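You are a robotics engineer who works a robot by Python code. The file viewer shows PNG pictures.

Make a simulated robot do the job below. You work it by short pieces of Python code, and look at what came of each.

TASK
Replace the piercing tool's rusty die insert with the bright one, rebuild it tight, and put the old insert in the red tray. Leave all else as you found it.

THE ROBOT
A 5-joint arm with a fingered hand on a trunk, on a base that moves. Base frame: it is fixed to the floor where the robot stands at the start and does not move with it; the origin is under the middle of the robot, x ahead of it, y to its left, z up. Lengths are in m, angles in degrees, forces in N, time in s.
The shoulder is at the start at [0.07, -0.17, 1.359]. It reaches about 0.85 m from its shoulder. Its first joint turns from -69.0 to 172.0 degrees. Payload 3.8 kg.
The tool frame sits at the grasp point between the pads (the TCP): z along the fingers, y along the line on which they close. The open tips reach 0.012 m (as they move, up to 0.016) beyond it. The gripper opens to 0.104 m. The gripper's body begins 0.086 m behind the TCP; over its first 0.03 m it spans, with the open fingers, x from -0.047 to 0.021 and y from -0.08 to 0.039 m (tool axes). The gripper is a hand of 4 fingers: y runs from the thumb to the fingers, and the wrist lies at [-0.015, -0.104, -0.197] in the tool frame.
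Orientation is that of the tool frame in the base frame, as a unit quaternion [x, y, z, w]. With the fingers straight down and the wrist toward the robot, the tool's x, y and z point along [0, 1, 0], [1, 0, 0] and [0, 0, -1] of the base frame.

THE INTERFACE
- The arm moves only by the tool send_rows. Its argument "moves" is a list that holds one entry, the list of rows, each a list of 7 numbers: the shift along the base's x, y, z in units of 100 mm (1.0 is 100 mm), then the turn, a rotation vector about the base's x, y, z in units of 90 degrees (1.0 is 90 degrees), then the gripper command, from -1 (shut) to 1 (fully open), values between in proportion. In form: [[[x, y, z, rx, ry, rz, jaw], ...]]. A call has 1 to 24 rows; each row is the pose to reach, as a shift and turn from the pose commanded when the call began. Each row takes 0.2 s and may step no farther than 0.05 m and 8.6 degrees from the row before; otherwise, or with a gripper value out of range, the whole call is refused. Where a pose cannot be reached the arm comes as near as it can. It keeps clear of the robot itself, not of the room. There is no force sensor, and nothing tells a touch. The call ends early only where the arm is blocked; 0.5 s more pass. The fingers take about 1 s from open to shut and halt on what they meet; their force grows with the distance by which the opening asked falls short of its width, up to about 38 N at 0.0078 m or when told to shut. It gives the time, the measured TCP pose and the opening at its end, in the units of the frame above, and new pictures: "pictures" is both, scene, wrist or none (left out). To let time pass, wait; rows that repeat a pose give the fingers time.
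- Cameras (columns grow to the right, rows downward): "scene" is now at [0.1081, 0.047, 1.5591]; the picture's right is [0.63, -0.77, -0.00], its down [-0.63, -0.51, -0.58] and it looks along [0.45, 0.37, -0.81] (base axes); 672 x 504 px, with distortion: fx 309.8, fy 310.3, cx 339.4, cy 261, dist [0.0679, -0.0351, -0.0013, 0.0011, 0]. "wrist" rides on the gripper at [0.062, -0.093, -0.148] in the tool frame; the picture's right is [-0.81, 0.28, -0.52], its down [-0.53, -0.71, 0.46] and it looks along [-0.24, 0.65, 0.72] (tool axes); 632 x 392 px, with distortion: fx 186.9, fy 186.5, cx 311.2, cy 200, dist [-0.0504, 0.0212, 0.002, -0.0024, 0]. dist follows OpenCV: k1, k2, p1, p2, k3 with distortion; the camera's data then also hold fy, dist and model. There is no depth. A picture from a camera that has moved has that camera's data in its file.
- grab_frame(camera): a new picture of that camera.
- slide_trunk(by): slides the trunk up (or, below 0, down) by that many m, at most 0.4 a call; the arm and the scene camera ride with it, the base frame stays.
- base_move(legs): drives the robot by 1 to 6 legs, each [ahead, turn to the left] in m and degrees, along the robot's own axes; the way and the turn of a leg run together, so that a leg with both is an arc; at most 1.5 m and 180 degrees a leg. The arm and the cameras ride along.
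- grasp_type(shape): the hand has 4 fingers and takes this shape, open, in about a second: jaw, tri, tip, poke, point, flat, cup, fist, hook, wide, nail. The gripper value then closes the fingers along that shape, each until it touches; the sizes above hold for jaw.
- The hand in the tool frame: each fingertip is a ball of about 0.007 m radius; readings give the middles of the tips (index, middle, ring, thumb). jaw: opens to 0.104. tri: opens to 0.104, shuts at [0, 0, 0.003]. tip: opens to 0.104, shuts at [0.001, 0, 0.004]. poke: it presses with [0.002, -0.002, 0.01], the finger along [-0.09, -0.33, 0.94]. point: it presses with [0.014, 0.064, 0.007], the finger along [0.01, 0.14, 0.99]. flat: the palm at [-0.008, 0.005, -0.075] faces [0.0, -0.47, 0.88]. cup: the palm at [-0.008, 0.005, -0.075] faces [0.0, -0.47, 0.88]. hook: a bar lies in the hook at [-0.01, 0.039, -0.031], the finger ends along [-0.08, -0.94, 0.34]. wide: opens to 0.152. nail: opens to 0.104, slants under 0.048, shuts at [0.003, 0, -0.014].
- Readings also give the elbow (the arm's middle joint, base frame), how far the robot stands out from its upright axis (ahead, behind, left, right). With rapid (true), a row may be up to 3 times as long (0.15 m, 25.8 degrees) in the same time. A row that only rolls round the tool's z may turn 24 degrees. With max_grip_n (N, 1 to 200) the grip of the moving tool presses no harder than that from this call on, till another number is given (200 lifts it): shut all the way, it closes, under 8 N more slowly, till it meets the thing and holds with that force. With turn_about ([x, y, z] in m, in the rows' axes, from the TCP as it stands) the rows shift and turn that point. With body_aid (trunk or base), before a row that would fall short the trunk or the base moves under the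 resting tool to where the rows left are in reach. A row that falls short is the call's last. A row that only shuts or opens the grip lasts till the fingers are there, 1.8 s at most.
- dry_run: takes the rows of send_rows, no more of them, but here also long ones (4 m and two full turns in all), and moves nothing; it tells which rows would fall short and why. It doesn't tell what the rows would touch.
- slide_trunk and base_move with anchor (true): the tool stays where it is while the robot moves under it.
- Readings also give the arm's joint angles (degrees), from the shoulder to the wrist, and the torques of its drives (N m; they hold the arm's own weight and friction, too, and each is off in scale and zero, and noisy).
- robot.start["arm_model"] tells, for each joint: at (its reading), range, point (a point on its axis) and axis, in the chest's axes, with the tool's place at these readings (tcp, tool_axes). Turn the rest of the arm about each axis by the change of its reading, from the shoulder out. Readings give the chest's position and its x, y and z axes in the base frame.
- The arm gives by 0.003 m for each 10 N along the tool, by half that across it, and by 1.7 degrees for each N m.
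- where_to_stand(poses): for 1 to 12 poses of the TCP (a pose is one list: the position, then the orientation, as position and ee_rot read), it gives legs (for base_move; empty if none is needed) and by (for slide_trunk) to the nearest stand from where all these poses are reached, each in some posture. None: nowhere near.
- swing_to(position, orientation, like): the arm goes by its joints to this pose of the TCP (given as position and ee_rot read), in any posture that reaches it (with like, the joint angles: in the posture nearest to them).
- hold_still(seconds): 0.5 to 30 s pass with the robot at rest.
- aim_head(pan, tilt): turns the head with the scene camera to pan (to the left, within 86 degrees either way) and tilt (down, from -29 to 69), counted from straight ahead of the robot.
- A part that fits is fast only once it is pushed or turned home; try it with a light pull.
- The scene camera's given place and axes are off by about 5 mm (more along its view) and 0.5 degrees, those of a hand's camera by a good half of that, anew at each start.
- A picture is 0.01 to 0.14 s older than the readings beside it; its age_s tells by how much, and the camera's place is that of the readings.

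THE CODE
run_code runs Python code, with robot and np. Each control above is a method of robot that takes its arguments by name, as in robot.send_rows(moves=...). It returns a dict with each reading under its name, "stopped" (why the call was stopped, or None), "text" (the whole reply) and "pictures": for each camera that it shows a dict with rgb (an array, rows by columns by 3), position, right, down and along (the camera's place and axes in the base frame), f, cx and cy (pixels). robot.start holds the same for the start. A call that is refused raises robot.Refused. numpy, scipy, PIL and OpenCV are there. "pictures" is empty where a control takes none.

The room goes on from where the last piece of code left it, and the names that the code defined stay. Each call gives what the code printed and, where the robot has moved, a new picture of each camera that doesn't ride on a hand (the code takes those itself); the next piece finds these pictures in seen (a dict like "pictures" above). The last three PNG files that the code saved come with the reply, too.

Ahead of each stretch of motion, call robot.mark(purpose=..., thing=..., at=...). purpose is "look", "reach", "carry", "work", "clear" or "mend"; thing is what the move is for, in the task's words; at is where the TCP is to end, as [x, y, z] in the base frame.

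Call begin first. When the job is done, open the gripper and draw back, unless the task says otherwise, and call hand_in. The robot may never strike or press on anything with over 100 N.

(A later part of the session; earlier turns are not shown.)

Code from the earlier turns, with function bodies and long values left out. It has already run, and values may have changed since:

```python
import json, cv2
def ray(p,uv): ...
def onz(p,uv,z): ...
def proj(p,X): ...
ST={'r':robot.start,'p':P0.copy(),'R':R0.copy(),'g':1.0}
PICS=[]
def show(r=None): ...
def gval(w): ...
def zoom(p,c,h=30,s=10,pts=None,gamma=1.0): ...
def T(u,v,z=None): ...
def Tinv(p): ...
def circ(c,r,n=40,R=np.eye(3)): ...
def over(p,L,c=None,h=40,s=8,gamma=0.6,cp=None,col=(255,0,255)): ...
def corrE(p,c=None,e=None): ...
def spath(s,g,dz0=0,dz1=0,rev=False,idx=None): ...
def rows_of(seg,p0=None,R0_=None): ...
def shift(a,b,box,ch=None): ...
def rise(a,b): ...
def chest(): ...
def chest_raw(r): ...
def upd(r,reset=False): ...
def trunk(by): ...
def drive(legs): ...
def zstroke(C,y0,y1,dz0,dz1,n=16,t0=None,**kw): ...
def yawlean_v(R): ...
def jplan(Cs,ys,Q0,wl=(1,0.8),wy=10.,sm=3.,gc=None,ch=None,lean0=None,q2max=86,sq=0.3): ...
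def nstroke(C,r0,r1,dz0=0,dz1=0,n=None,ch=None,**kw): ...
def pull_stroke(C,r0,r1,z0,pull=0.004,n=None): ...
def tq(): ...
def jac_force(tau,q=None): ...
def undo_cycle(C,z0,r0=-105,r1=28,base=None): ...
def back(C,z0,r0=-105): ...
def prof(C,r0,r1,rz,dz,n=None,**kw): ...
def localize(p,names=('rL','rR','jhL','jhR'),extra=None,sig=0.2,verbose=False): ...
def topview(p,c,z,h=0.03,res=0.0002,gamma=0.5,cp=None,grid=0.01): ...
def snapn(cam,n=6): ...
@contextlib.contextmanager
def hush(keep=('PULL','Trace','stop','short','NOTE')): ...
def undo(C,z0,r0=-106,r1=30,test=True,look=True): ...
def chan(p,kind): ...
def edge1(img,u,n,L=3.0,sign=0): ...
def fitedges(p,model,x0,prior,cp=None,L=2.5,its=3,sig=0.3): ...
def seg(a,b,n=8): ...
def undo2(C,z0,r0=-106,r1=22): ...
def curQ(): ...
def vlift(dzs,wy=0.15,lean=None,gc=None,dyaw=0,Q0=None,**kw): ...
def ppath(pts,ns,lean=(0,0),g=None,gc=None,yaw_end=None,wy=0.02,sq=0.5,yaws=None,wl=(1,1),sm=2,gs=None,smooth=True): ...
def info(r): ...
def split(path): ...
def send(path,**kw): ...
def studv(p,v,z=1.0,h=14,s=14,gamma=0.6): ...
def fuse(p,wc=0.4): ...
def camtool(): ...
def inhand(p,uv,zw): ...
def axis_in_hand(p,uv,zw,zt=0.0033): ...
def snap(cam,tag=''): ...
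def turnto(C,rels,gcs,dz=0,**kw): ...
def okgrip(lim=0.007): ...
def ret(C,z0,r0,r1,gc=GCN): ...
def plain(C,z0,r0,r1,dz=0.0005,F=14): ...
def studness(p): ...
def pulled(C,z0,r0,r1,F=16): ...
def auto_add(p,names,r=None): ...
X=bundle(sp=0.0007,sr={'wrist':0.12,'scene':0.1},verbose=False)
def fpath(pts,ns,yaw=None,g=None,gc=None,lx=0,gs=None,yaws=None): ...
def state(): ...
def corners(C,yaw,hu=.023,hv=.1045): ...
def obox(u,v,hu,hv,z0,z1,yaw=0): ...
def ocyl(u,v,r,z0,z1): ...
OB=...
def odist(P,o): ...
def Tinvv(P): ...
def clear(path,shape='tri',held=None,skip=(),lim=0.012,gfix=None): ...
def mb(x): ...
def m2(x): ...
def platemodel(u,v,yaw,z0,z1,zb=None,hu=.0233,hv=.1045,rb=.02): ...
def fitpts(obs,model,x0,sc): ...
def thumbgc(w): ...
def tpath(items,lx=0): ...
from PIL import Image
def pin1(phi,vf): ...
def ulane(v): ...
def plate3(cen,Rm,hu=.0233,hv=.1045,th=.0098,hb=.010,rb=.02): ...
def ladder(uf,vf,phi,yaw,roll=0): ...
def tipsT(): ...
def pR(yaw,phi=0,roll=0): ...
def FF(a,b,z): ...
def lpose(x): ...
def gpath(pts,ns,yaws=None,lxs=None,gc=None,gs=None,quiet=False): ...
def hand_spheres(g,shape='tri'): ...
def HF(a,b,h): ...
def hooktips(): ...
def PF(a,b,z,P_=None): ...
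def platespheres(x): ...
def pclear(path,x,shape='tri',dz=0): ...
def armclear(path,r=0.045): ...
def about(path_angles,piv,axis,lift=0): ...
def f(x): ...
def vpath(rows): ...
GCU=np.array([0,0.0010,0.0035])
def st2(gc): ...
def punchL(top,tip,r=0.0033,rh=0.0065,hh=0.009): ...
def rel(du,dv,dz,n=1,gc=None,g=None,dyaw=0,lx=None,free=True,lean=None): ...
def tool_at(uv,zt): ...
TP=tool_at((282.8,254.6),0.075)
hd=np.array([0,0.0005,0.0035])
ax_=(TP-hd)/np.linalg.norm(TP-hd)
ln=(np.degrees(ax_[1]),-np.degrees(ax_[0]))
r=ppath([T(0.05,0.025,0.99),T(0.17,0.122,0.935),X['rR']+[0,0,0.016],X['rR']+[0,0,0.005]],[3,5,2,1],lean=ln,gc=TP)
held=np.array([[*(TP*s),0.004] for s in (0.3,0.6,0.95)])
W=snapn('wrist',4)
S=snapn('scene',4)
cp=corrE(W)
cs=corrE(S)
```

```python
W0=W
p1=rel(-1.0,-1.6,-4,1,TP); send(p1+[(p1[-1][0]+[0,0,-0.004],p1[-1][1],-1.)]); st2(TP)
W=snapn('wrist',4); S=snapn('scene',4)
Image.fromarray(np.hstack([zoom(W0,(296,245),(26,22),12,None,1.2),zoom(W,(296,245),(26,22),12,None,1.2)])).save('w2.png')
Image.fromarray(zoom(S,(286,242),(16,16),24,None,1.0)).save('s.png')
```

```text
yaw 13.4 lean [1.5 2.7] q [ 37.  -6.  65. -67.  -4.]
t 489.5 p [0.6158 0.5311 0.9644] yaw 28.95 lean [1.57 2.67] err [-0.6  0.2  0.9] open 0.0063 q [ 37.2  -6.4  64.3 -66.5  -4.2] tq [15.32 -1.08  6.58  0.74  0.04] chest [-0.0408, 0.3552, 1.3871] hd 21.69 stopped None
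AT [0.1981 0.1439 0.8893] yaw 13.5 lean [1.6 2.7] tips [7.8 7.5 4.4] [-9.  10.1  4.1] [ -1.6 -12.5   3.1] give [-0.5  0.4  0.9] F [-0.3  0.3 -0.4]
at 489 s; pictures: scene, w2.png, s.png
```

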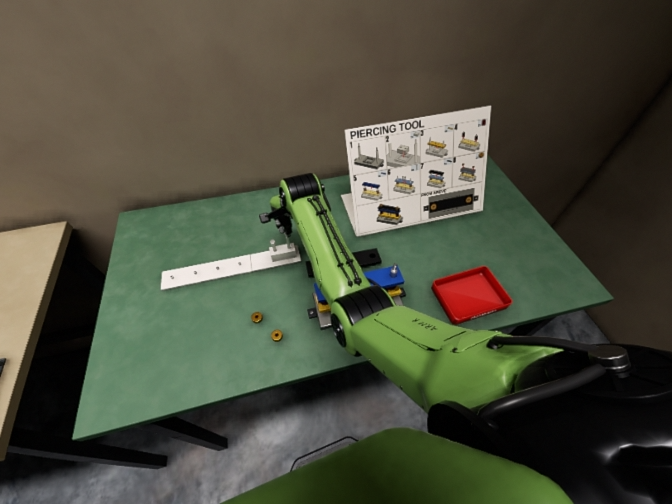

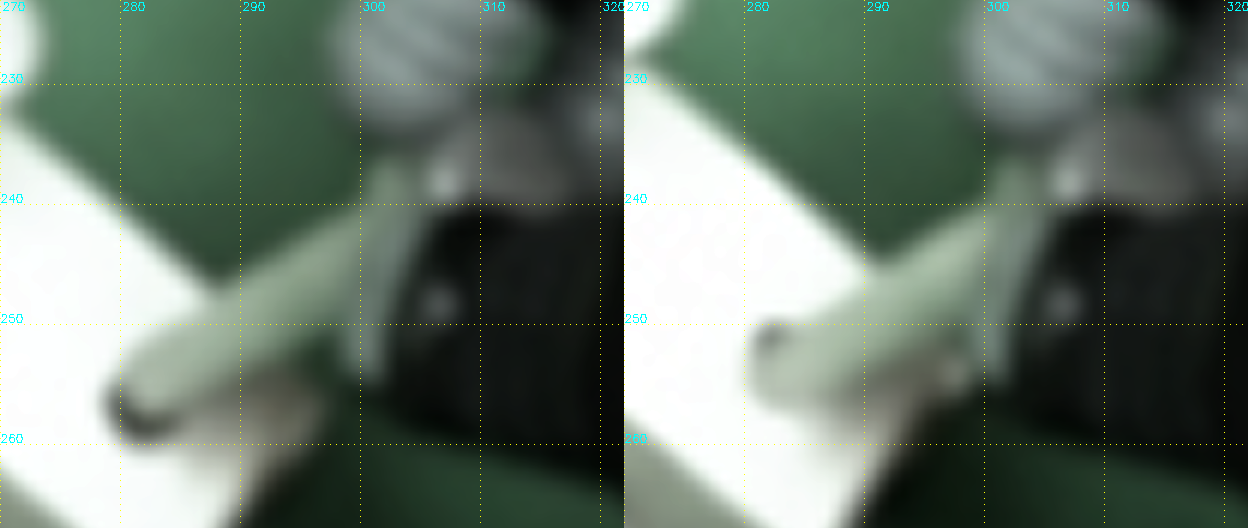

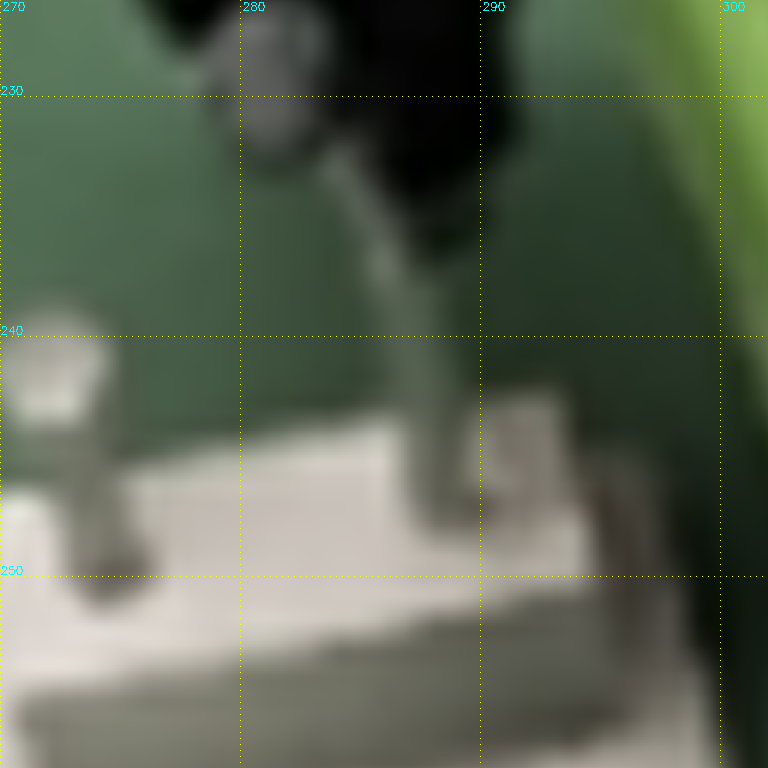

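```python
cp=corrE(W); print((Tinv(onz(cp,(283.3,253.0),0.8914))-Tinv(onz(cp,(283.3,254.3),0.8914)))*1000)
W0=W
p1=rel(1.0,1.0,-0.5,1,TP); send(p1+[(p1[-1][0]+[0,0,-d],p1[-1][1],-1.) for d in (0.002,0.005,0.009,0.012)]); st2(TP)
W=snapn('wrist',4)
Image.fromarray(np.hstack([zoom(W0,(296,245),(26,22),12,None,1.2),zoom(W,(296,245),(26,22),12,None,1.2)])).save('w2.png')
```

```text
[1.3188 1.0098 0.    ]
yaw 13.5 lean [1.5 2.7] q [ 37.  -6.  64. -66.  -4.]
t 490.9 p [0.6163 0.5326 0.9555] yaw 29.10 lean [1.21 2.74] err [-0.8  0.5  4.5] open 0.0066 q [ 37.2  -6.5  62.2 -64.   -4.2] tq [10.73 -0.09  3.41  0.08  0.  ] chest [-0.0414, 0.3548, 1.3866] hd 21.69 stopped None
AT [0.1994 0.1454 0.8804] yaw 13.6 lean [1.2 2.7] tips [8.6 6.1 2.8] [-9.  10.1  4.1] [ -1.  -11.2   2.5] give [-0.6  0.7  4.5] F [ 0.7  0.5 -9. ]
at 491 s; pictures: scene, w2.png
```

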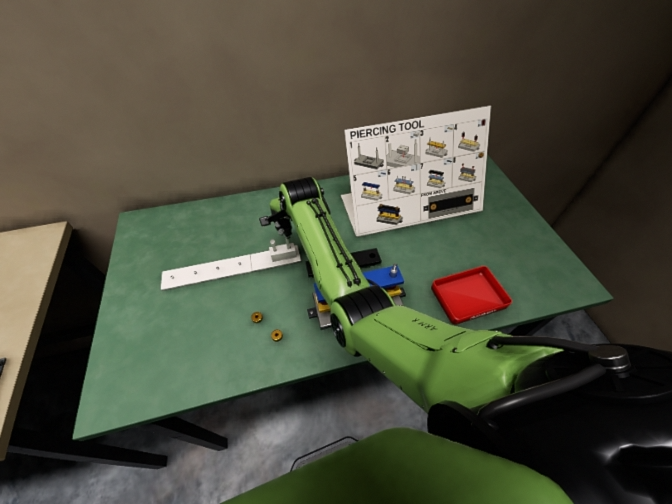

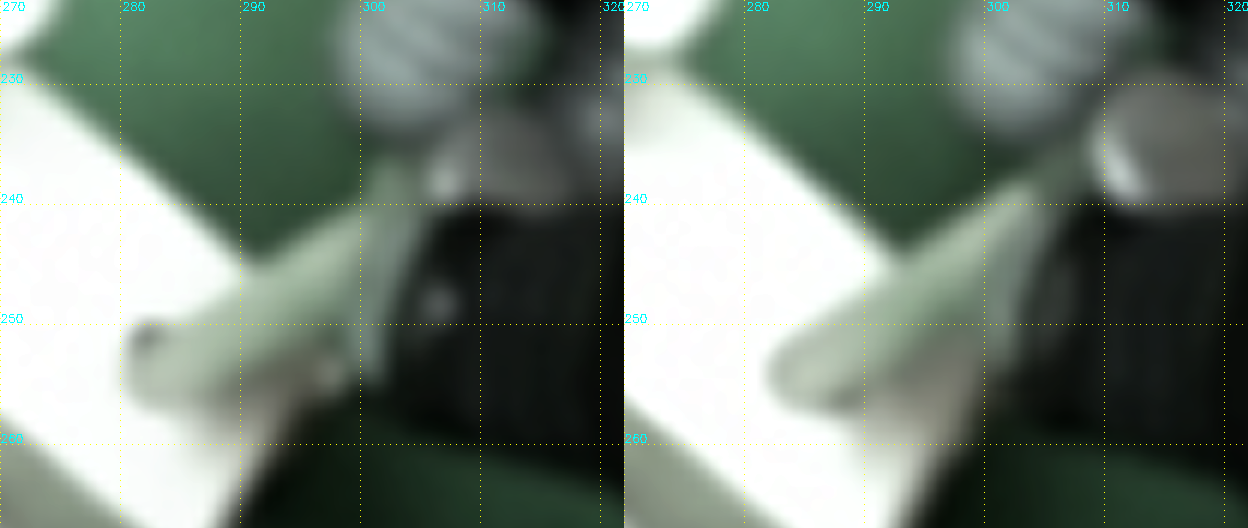

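```python
S=snapn('scene',6); cp=corrE(W); cs=corrE(S)
print('hole px',proj(cp,X['rR']))
for z in (0.958,0.961,0.964,0.967): print(z,((Tinv(onz(cp,(316.3,235.0),z))-Tinv(X['rR']))*1000).round(1))
print(((Tinv(onz(cp,(285.5,254.0),0.8914))-Tinv(X['rR']))*1000).round(1))
L=[circ(X['rR']+[0,0,d],0.004) for d in (0,0.02,0.04)]+[circ(X['rR']+[0,0,d],0.007) for d in (0.062,0.071)]
L2=[circ(X['rL']+[0,0,d],0.004) for d in (0,0.015)]+[circ(X['rL']+[0,0,d],0.007) for d in (0.03,0.039)]
Image.fromarray(over(W,L+L2,c=(285,238),h=(48,28),s=13,gamma=1.0,cp=cp)).save('w2.png')
Image.fromarray(over(S,L+L2,c=(282,238),h=(16,16),s=28,gamma=0.8,cp=cs)).save('s.png')
```

```text
hole px [[286.4299 253.0092]]
0.958 [ 4.3 -3.  66.6]
0.961 [ 2.2 -2.3 69.6]
0.964 [ 0.2 -1.6 72.6]
0.967 [-1.9 -0.8 75.6]
[-1.8  0.2 -0. ]
at 491 s; pictures: w2.png, s.png
```

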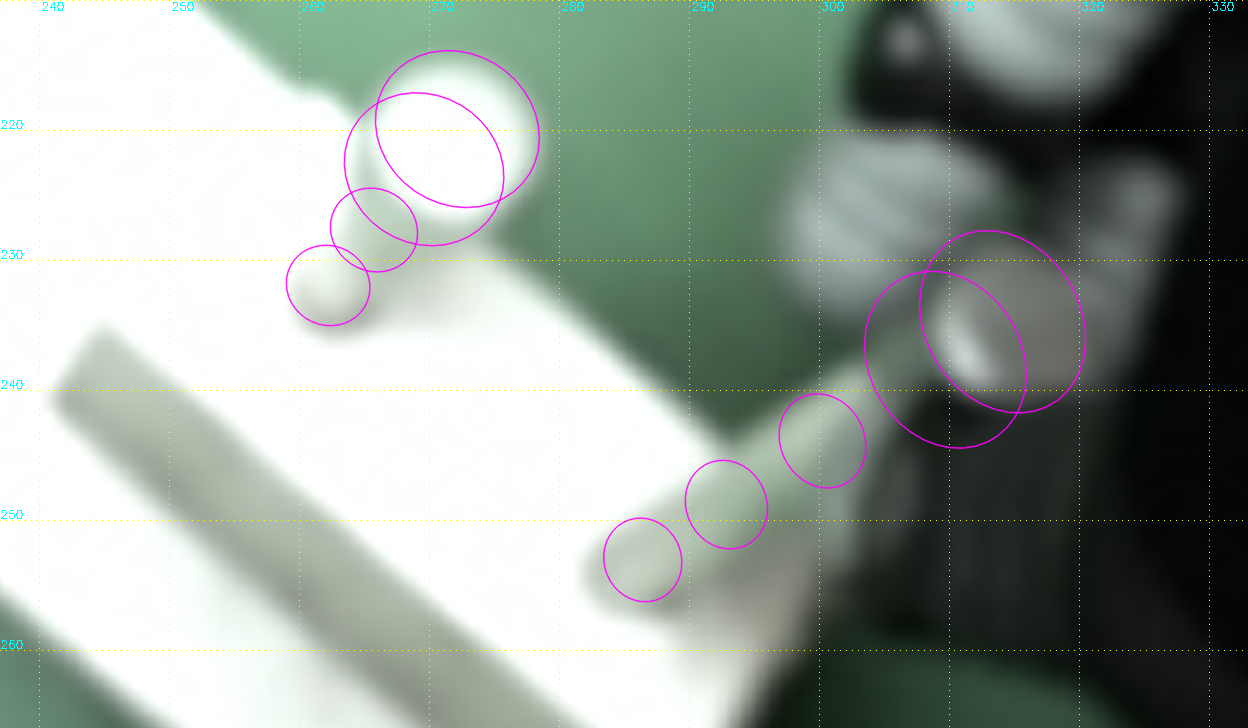

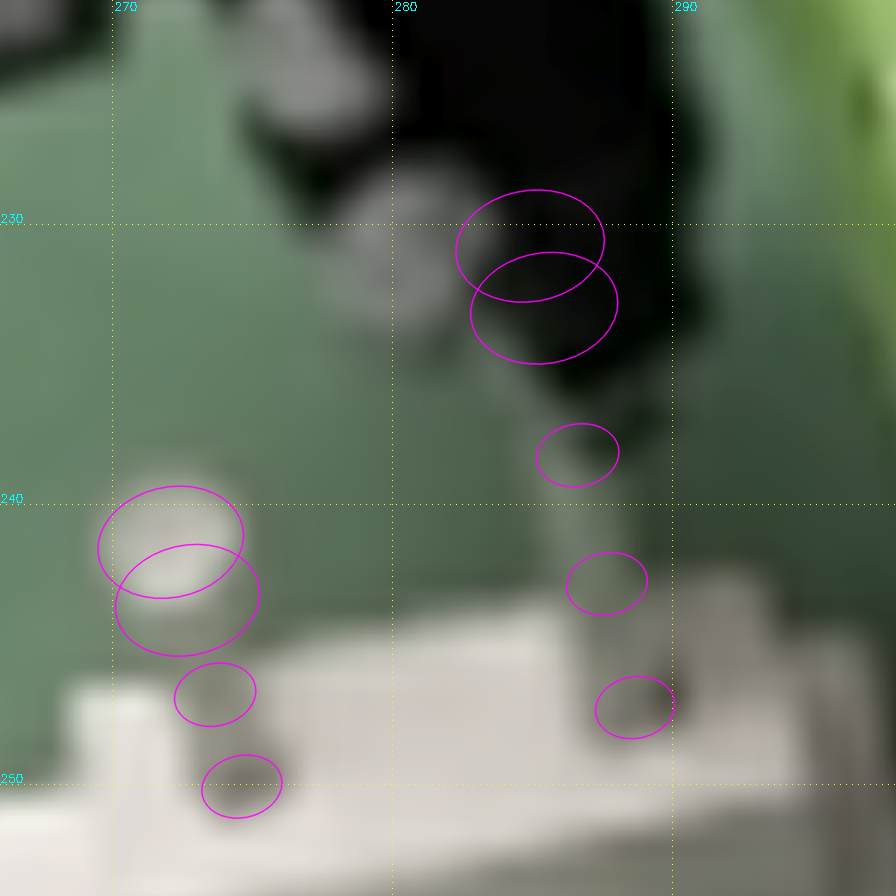

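```python
W0=W; TP=tool_at((285.3,254.0),0.0645); print(TP)
p1=rel(0,0,5.0,1,TP); send(p1); st2(TP)
W=snapn('wrist',4); S=snapn('scene',4)
Image.fromarray(np.hstack([zoom(W0,(296,245),(26,22),12,None,1.4),zoom(W,(296,245),(26,22),12,None,1.4)])).save('w2.png')
Image.fromarray(zoom(S,(286,242),(12,12),30,None,1.0)).save('s.png')
```

```text
[-0.0029  0.0002  0.0645]
yaw 13.4 lean [1.5 2.7] q [ 37.  -6.  63. -65.  -4.]
t 491.4 p [0.616  0.5337 0.9563] yaw 29.11 lean [1.41 2.63] err [-1.1  1.6  0.3] open 0.0066 q [ 36.9  -6.4  63.1 -64.9  -4.3] tq [13.27 -0.39  5.52  0.36  0.04] chest [-0.0408, 0.3552, 1.3866] hd 21.69 stopped None
AT [0.1973 0.1458 0.8917] yaw 13.6 lean [1.4 2.6] tips [8.6 6.1 2.8] [-9.2 11.2  3.4] [ -1.  -11.2   2.5] give [-0.6  1.8  0.3] F [-0.6 -0.4 -3.2]
at 491 s; pictures: scene, w2.png, s.png
```

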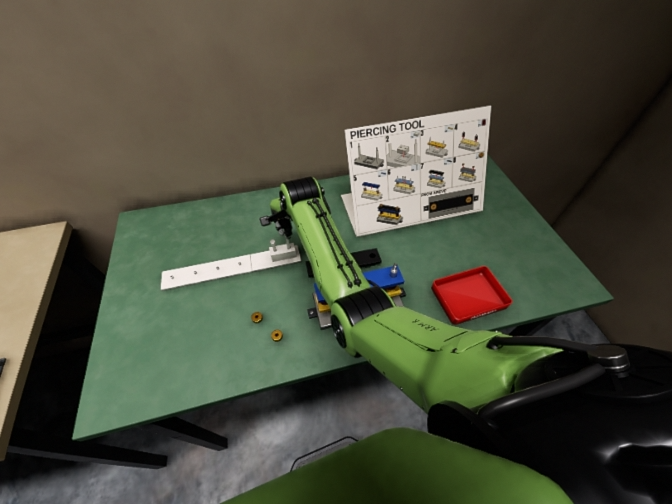

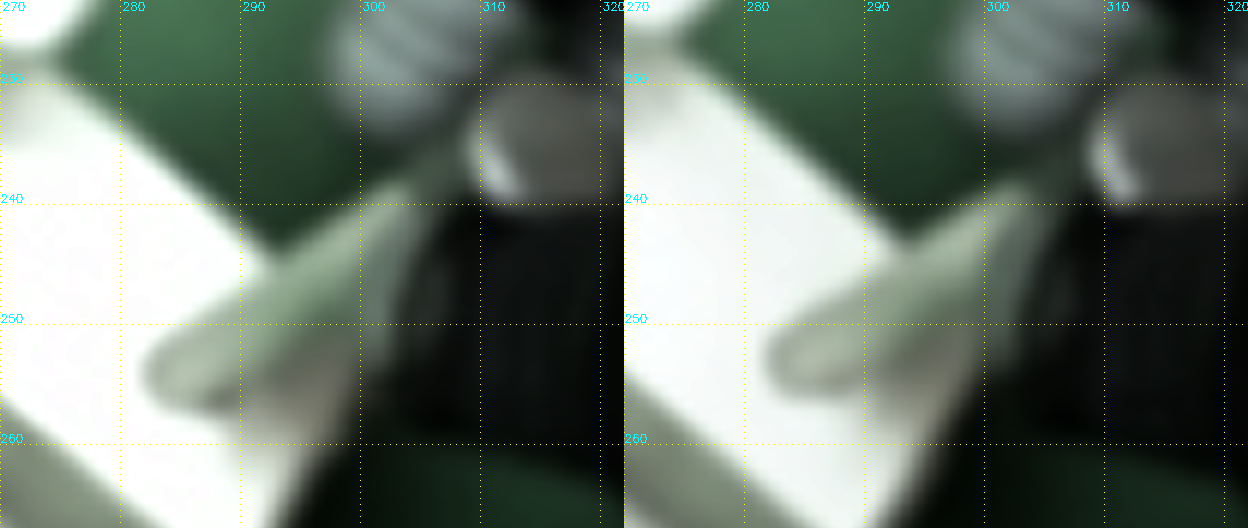

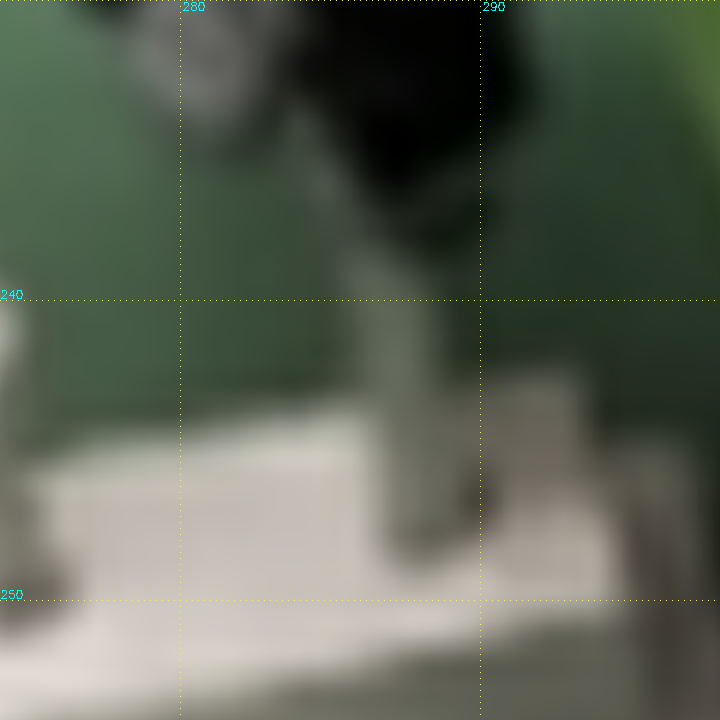

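```python
cs=corrE(S); cp=corrE(W)
print((Tinv(onz(cs,(288.0,247.4),0.8914))-Tinv(onz(cs,(288.6,246.8),0.8914)))*1000, (Tinv(onz(cp,(285.3,253.2),0.8914))-Tinv(X['rR']))*1000)
W0=W
p1=rel(1.9,-1.4,1.5,1,TP); send(p1); st2(TP)
W=snapn('wrist',4); S=snapn('scene',6)
Image.fromarray(np.hstack([zoom(W0,(296,245),(26,22),12,None,1.4),zoom(W,(296,245),(26,22),12,None,1.4)])).save('w2.png')
Image.fromarray(zoom(S,(286,242),(12,12),30,None,1.0)).save('s.png')
```

```text
[-1.7089  1.9902 -0.    ] [-1.2765  0.661  -0.018 ]
yaw 13.1 lean [1.5 2.7] q [ 37.  -6.  62. -65.  -4.]
t 492.0 p [0.6169 0.532  0.9568] yaw 28.70 lean [1.54 2.82] err [-2.4  0.8 -0.7] open 0.0066 q [ 37.2  -6.3  62.6 -64.8  -3.8] tq [14.9  -0.29  5.96  0.66  0.14] chest [-0.0407, 0.3552, 1.3867] hd 21.69 stopped None
AT [0.1975 0.1441 0.8923] yaw 13.2 lean [1.5 2.8] tips [8.6 6.1 2.8] [-9.2 11.2  3.4] [ -1.  -11.2   2.5] give [-2.1  1.4 -0.7] F [ 0.4  0.2 -1.9]
at 492 s; pictures: scene, w2.png, s.png
```

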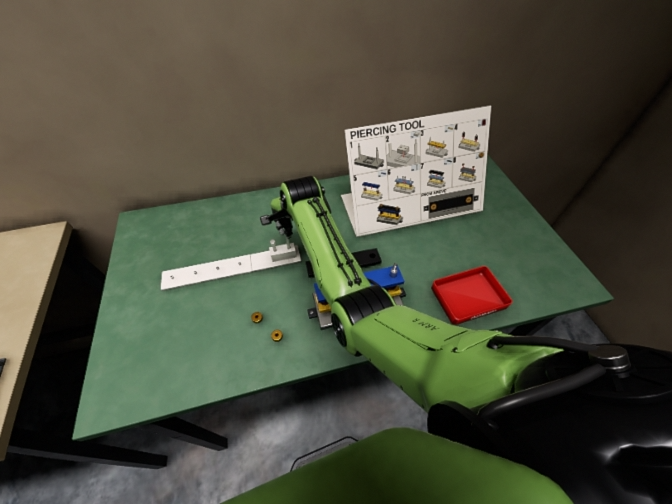

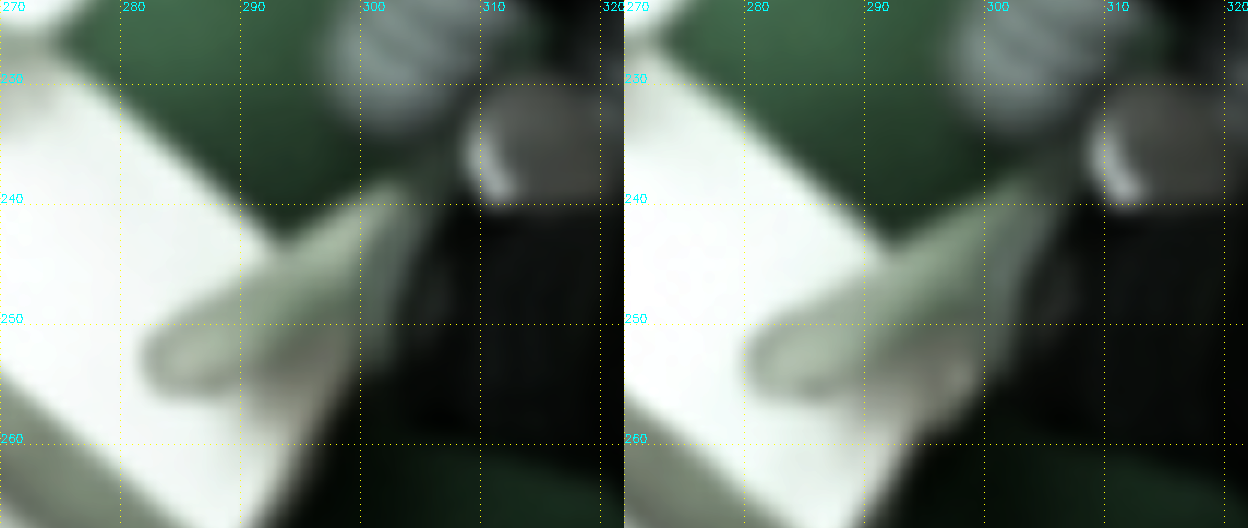

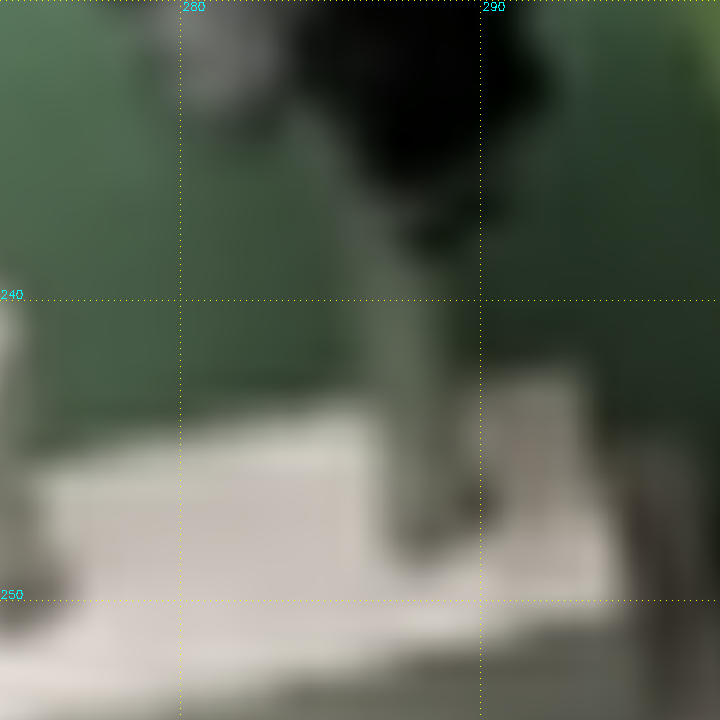

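```python
show(); W0=W
p1=rel(0.5,0,3.0,1,TP); send(p1); st2(TP)
W=snapn('wrist',6); S=snapn('scene',8)
Image.fromarray(np.hstack([zoom(W0,(292,248),(18,15),17,None,1.6),zoom(W,(292,248),(18,15),17,None,1.6)])).save('w2.png')
Image.fromarray(zoom(S,(283,244),(14,10),36,None,1.0)).save('s.png')
```

```text
t 492.0 p [0.6169 0.532  0.9568] yaw 28.70 lean [1.54 2.82] err [-2.4  0.8 -0.7] open 0.0066 q [ 37.2  -6.3  62.6 -64.8  -3.8] tq [14.9  -0.29  5.96  0.66  0.14] chest [-0.0407, 0.3552, 1.3867] hd 21.69 stopped None
yaw 13.1 lean [1.5 2.7] q [ 38.  -6.  63. -65.  -4.]
t 492.5 p [0.6184 0.5324 0.9602] yaw 28.70 lean [1.54 2.82] err [-1.4  1.  -0.3] open 0.0065 q [ 37.5  -6.3  62.8 -65.3  -3.8] tq [15.54 -0.93  6.62  0.71  0.11] chest [-0.0407, 0.3551, 1.3868] hd 21.69 stopped None
AT [0.1991 0.1441 0.8957] yaw 13.2 lean [1.5 2.8] tips [8.8 6.4 3.4] [-9.2 11.2  3.4] [ -1.  -11.2   2.5] give [-1.   1.3 -0.3] F [-0.5  0.3 -0.1]
at 493 s; pictures: scene, w2.png, s.png
```

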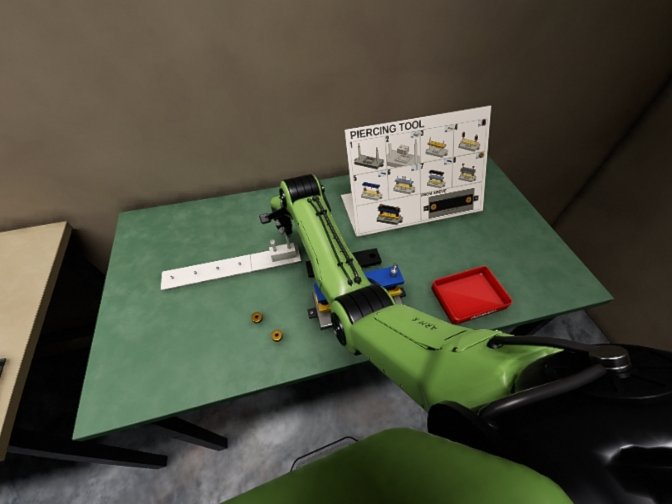

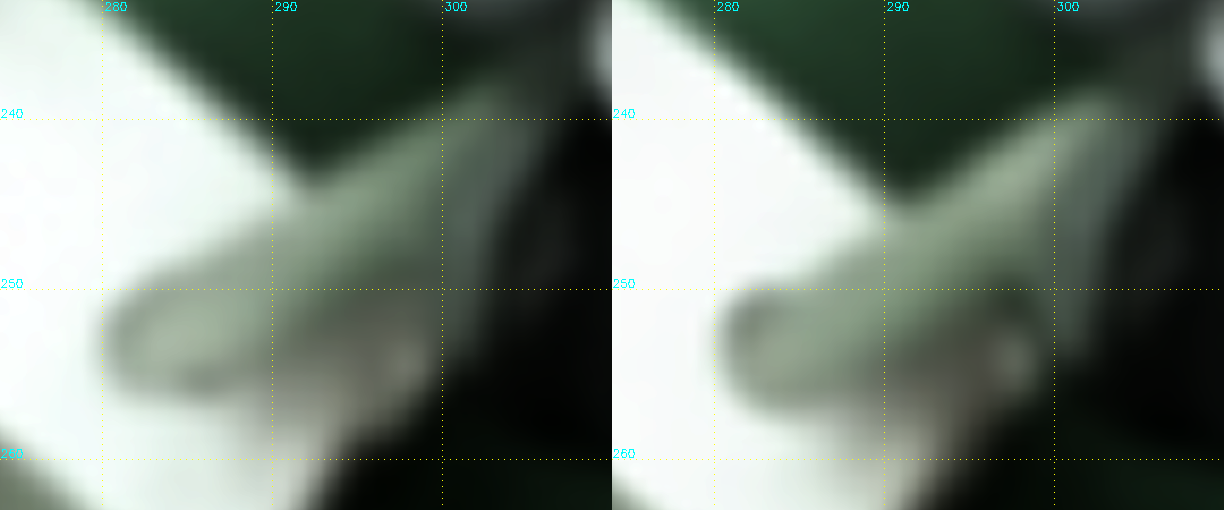

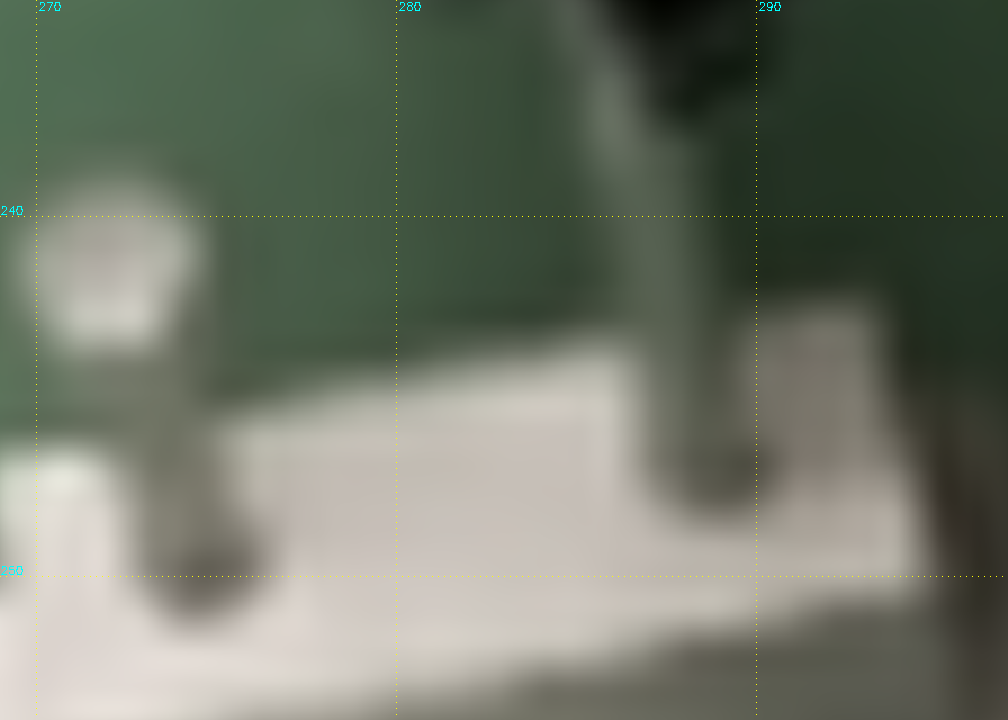

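```python
W0=W; t0=tq()
p1=rel(0.4,0.0,-2,1,TP); send(p1+[(p1[-1][0]+[0,0,-d],p1[-1][1],-1.) for d in (0.002,0.004,0.006)]); st2(TP)
W=snapn('wrist',6); S=snapn('scene',8)
Image.fromarray(np.hstack([zoom(W0,(298,243),(26,20),12,None,1.4),zoom(W,(298,243),(26,20),12,None,1.4)])).save('w2.png')
Image.fromarray(zoom(S,(283,244),(14,10),36,None,1.0)).save('s.png')
```

```text
yaw 13.1 lean [1.5 2.7] q [ 38.  -6.  62. -65.  -4.]
t 493.8 p [0.6187 0.5324 0.957 ] yaw 28.69 lean [1.26 2.58] err [-1.4  0.9  4.5] open 0.0059 q [ 37.6  -6.2  61.5 -63.8  -3.8] tq [11.33 -0.4   3.96  0.06  0.11] chest [-0.0413, 0.3545, 1.3871] hd 21.69 stopped None
AT [0.1998 0.1439 0.8924] yaw 13.2 lean [1.3 2.6] tips [9.2 5.8 2.7] [-8.6 10.8  3.7] [ -1.  -11.2   2.5] give [-1.2  1.3  4.5] F [ 0.2  0.4 -7.1]
at 494 s; pictures: scene, w2.png, s.png
```

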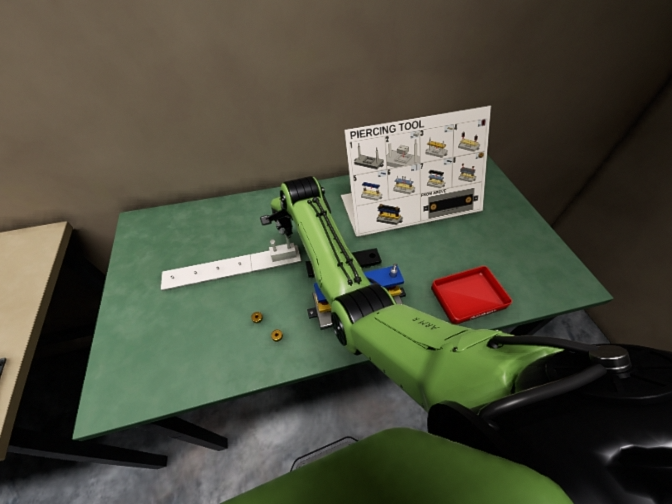

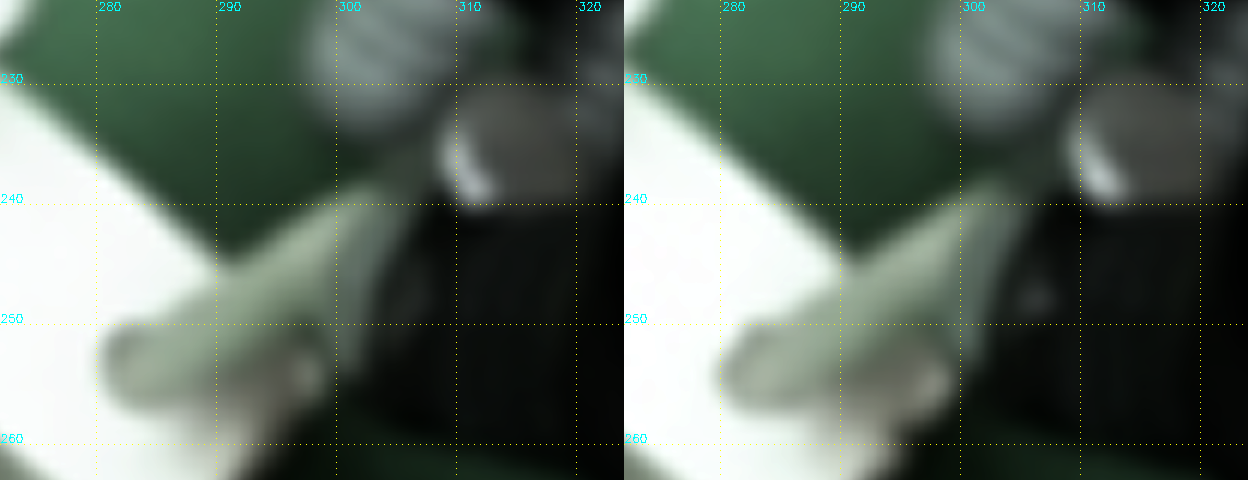

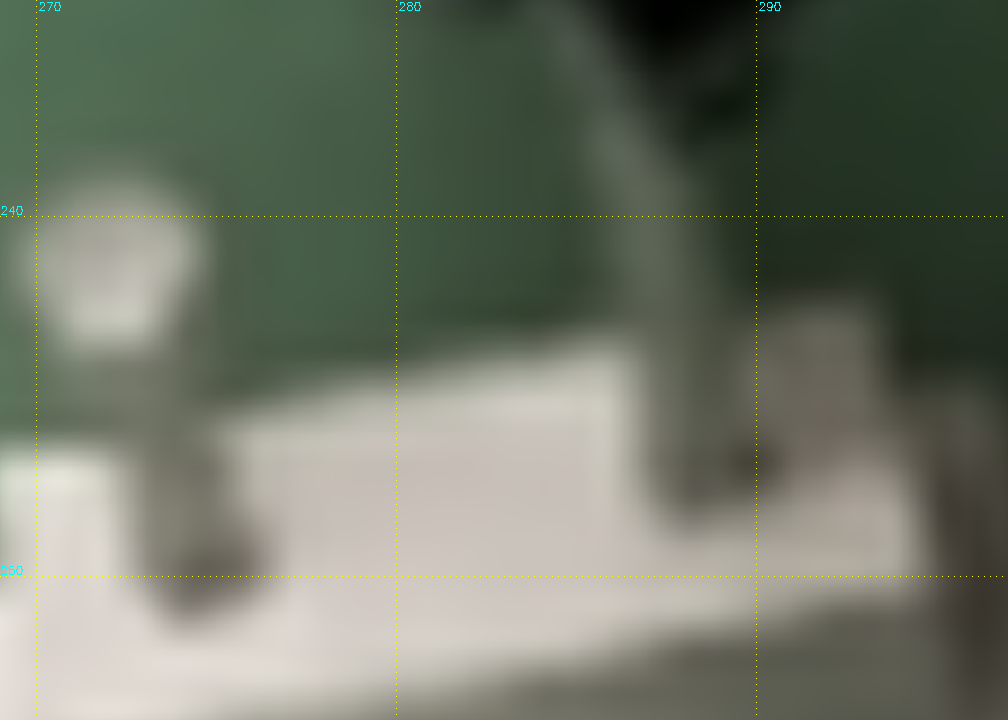

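```python
for p in PICS[-16:]: print(p['i'],p['cam'],Tinv(p['tcp'][0]).round(4))
def tv(p,c,z,h=(0.022,0.04),res=0.0001,gamma=1.5,marks=()):
    im=topview(p,c,z,h,res,gamma=gamma,grid=0.005)
    for u,v,r_ in marks: cv2.circle(im,(int(round((c[1]+h[1]-v)/res*16)),int(round((c[0]+h[0]-u)/res*16))),int(r_/res*16),(255,0,255),1,cv2.LINE_AA,4)
    return im
ref=[p for p in PICS if p['cam']=='wrist' and abs(p['tcp'][0][2]-0.9727)<2e-4][-1]
mk=[(0.1996,0.1451,0.0047),(0.1997,0.185,0.0047)]
Image.fromarray(np.vstack([tv(ref,(0.2,0.16),0.8914,(0.022,0.05),marks=mk),tv(W,(0.2,0.16),0.8914,(0.022,0.05),marks=mk)])).save('t.png')
```

```text
161 wrist [-0.0032 -0.0133  1.0575]
162 scene [-0.0032 -0.0133  1.0575]
163 wrist [0.1999 0.1464 0.9727]
164 scene [0.1999 0.1464 0.9727]
165 wrist [0.1978 0.1437 0.9644]
166 scene [0.1978 0.1437 0.9644]
167 wrist [0.1987 0.145  0.9555]
168 scene [0.1987 0.145  0.9555]
169 wrist [0.1987 0.1461 0.9563]
170 scene [0.1987 0.1461 0.9563]
171 wrist [0.1991 0.1443 0.9568]
172 scene [0.1991 0.1443 0.9568]
173 wrist [0.2007 0.1442 0.9602]
174 scene [0.2007 0.1442 0.9602]
175 wrist [0.201  0.1442 0.957 ]
176 scene [0.201  0.1442 0.957 ]
at 494 s; pictures: t.png
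```

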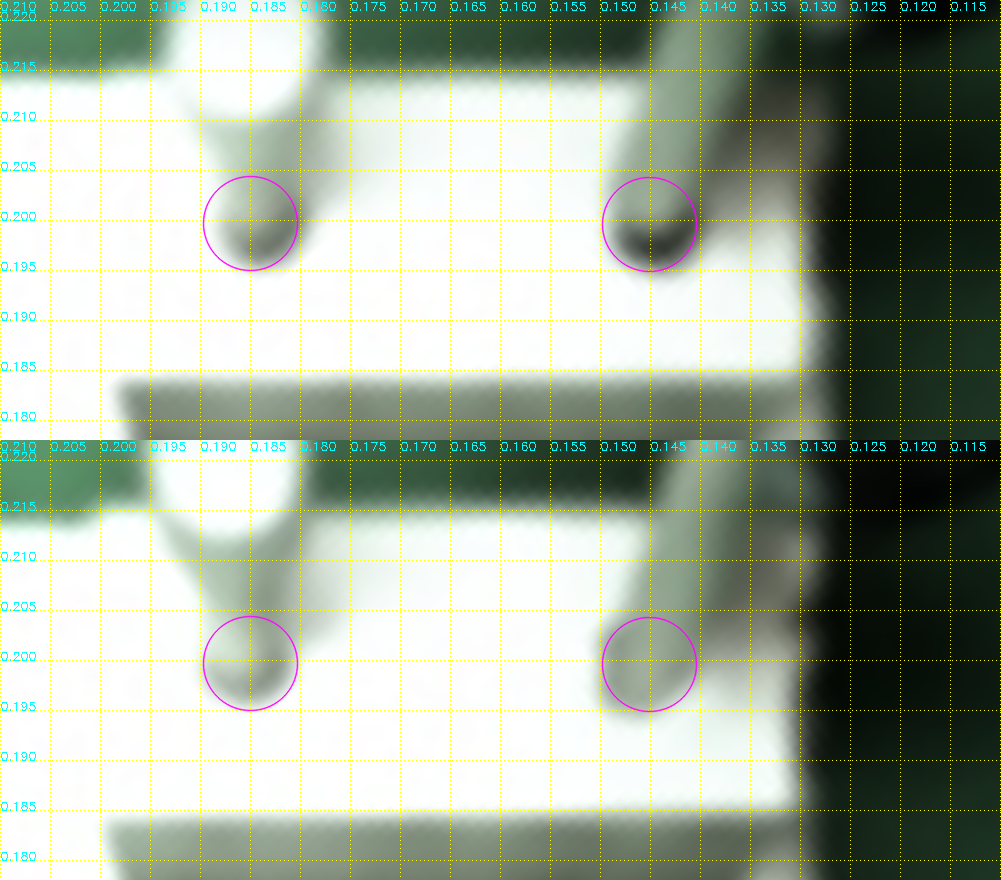

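```python
p1=rel(0,0,6.0,1,TP); a=ST['p'].copy(); 
p2=rel(2.0,-0.2,6.5,1,TP); send(p1+p2); st2(TP)
W=snapn('wrist',6)
Image.fromarray(np.vstack([tv(PICS[173],(0.2,0.16),0.8914,(0.022,0.05),marks=mk),tv(W,(0.2,0.16),0.8914,(0.022,0.05),marks=mk)])).save('t.png')
```

```text
yaw 13.1 lean [1.5 2.7] q [ 38.  -6.  62. -65.  -4.]
yaw 13.0 lean [1.5 2.7] q [ 38.  -6.  61. -64.  -4.]
t 494.4 p [0.622  0.5329 0.9588] yaw 28.70 lean [1.64 2.76] err [-0.1  1.1 -0.2] open 0.0055 q [ 37.9  -6.2  61.7 -64.6  -3.8] tq [15.61 -0.22  6.31  0.65  0.13] chest [-0.0413, 0.3546, 1.3883] hd 21.69 stopped None
AT [0.2026 0.1436 0.8943] yaw 13.2 lean [1.6 2.8] tips [9.  6.  3.9] [-8.6 10.8  3.7] [ -0.1 -10.4   2.2] give [ 0.2  1.1 -0.2] F [ 0.3 -0.6 -0.4]
at 494 s; pictures: scene, t.png
```

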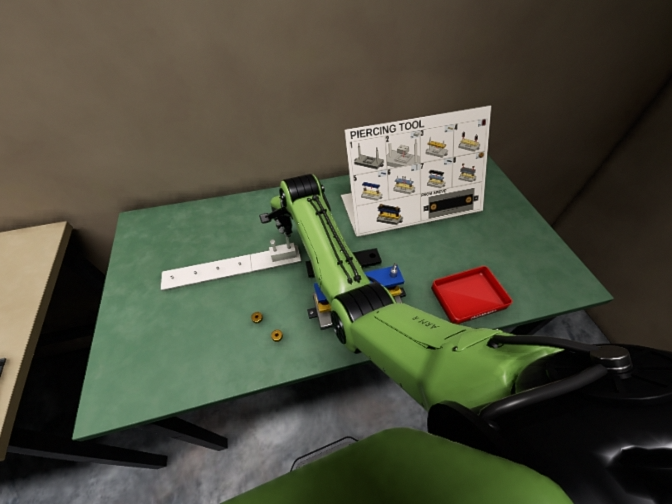

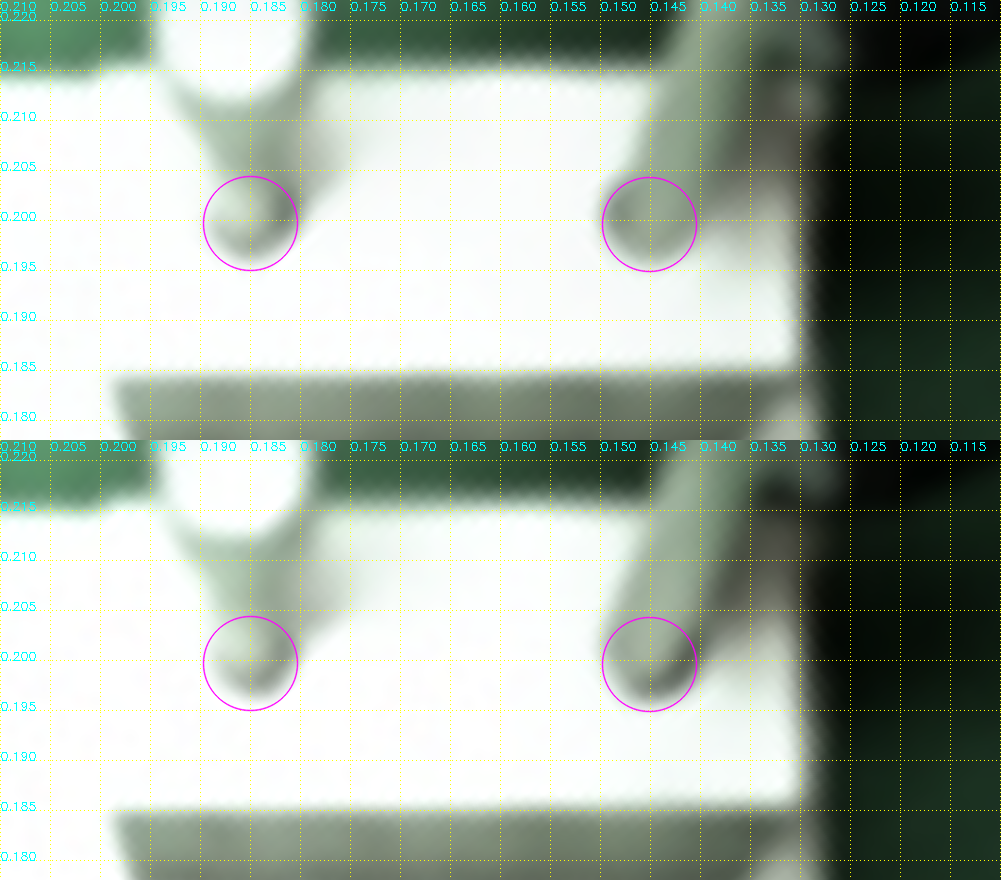

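```python
t0=tq(); p1=rel(-0.5,-1.0,-0.5,1,TP); send(p1+[(p1[-1][0]+[0,0,-d],p1[-1][1],-1.) for d in (0.002,0.004,0.0065)]); st2(TP)
W=snapn('wrist',6)
Image.fromarray(tv(W,(0.2,0.16),0.8914,(0.022,0.05),marks=mk)).save('t.png')
Image.fromarray(zoom(W,(298,243),(26,20),14,None,1.2)).save('w2.png')
```

```text
yaw 12.8 lean [1.5 2.7] q [ 38.  -6.  62. -64.  -4.]
t 495.5 p [0.6207 0.5306 0.9555] yaw 28.53 lean [1.27 2.58] err [-1.2 -0.1  3.5] open 0.0055 q [ 37.8  -6.1  61.2 -63.7  -3.8] tq [12.36  0.05  4.34  0.12 -0.01] chest [-0.0417, 0.3549, 1.3875] hd 21.69 stopped None
AT [0.2012 0.1416 0.8909] yaw 13.0 lean [1.3 2.6] tips [9.  6.  3.9] [-8.6 10.8  3.7] [ -0.1 -10.4   2.2] give [-1.2  0.2  3.5] F [-0.1 -0.3 -5.1]
at 495 s; pictures: scene, t.png, w2.png
```

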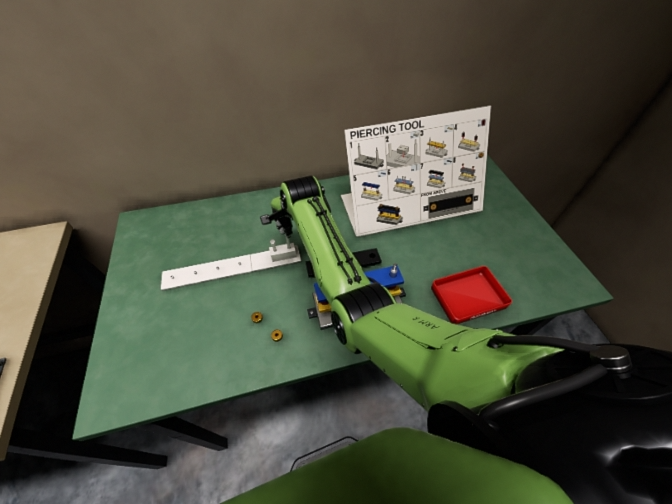

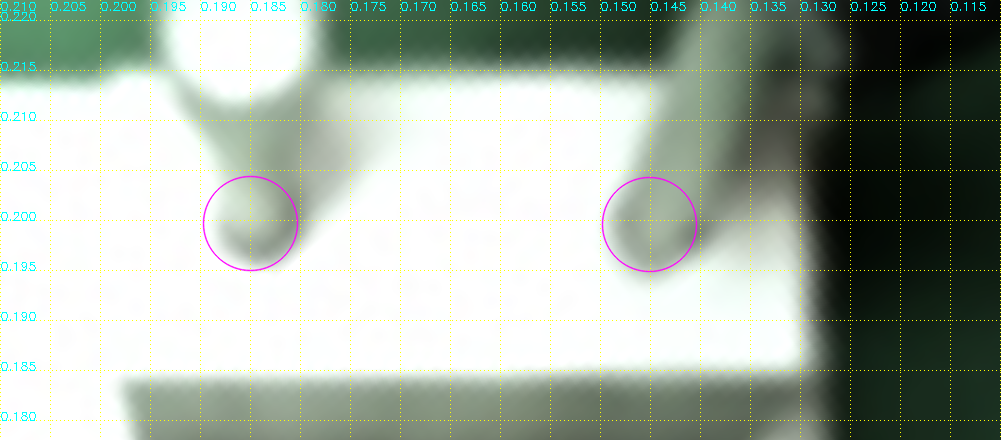

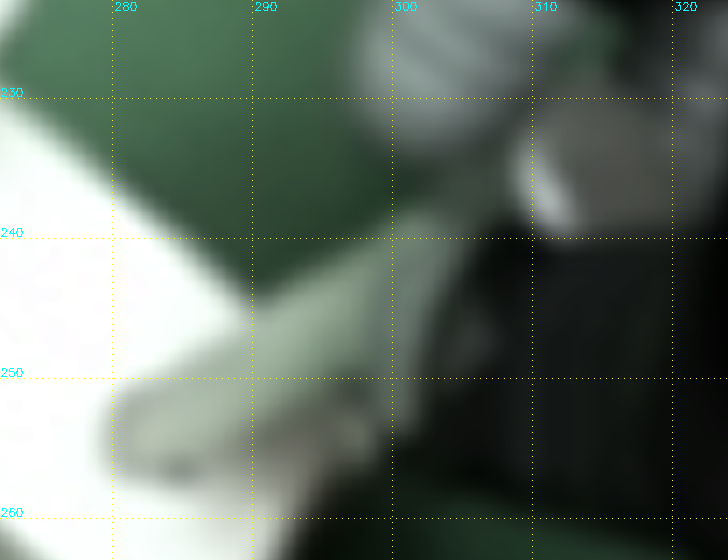

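```python
cp=corrE(W)
for z in (0.961,0.963): print(z,((Tinv(onz(cp,(316.0,234.6),z))-Tinv(X['rR']))*1000).round(1))
send(rel(-1.5,4.0,0,3,GCU)); st2(TP)
W=snapn('wrist',6)
Image.fromarray(tv(W,(0.2,0.16),0.8914,(0.022,0.05),marks=mk)).save('t.png')
Image.fromarray(zoom(W,(298,243),(26,20),14,None,1.2)).save('w2.png')
```

```text
0.961 [ 6.4 -5.3 69.6]
0.963 [ 5.  -4.8 71.6]
yaw 13.4 lean [1.5 2.7] q [ 38.  -6.  61. -63.  -4.]
t 496.6 p [0.6186 0.5332 0.9551] yaw 29.21 lean [1.71 2.45] err [-0.8 -1.   3.1] open 0.0058 q [ 38.1  -6.3  60.8 -64.   -4.3] tq [12.52 -0.67  4.39  0.17 -0.01] chest [-0.0415, 0.355, 1.3874] hd 21.69 stopped None
AT [0.1994 0.1444 0.8906] yaw 13.7 lean [1.7 2.5] tips [9.  6.  3.9] [-8.6 10.8  3.7] [ -0.1 -10.4   2.2] give [-1.  -0.7  3.1] F [-0.4  0.5 -5. ]
at 497 s; pictures: scene, t.png, w2.png
```

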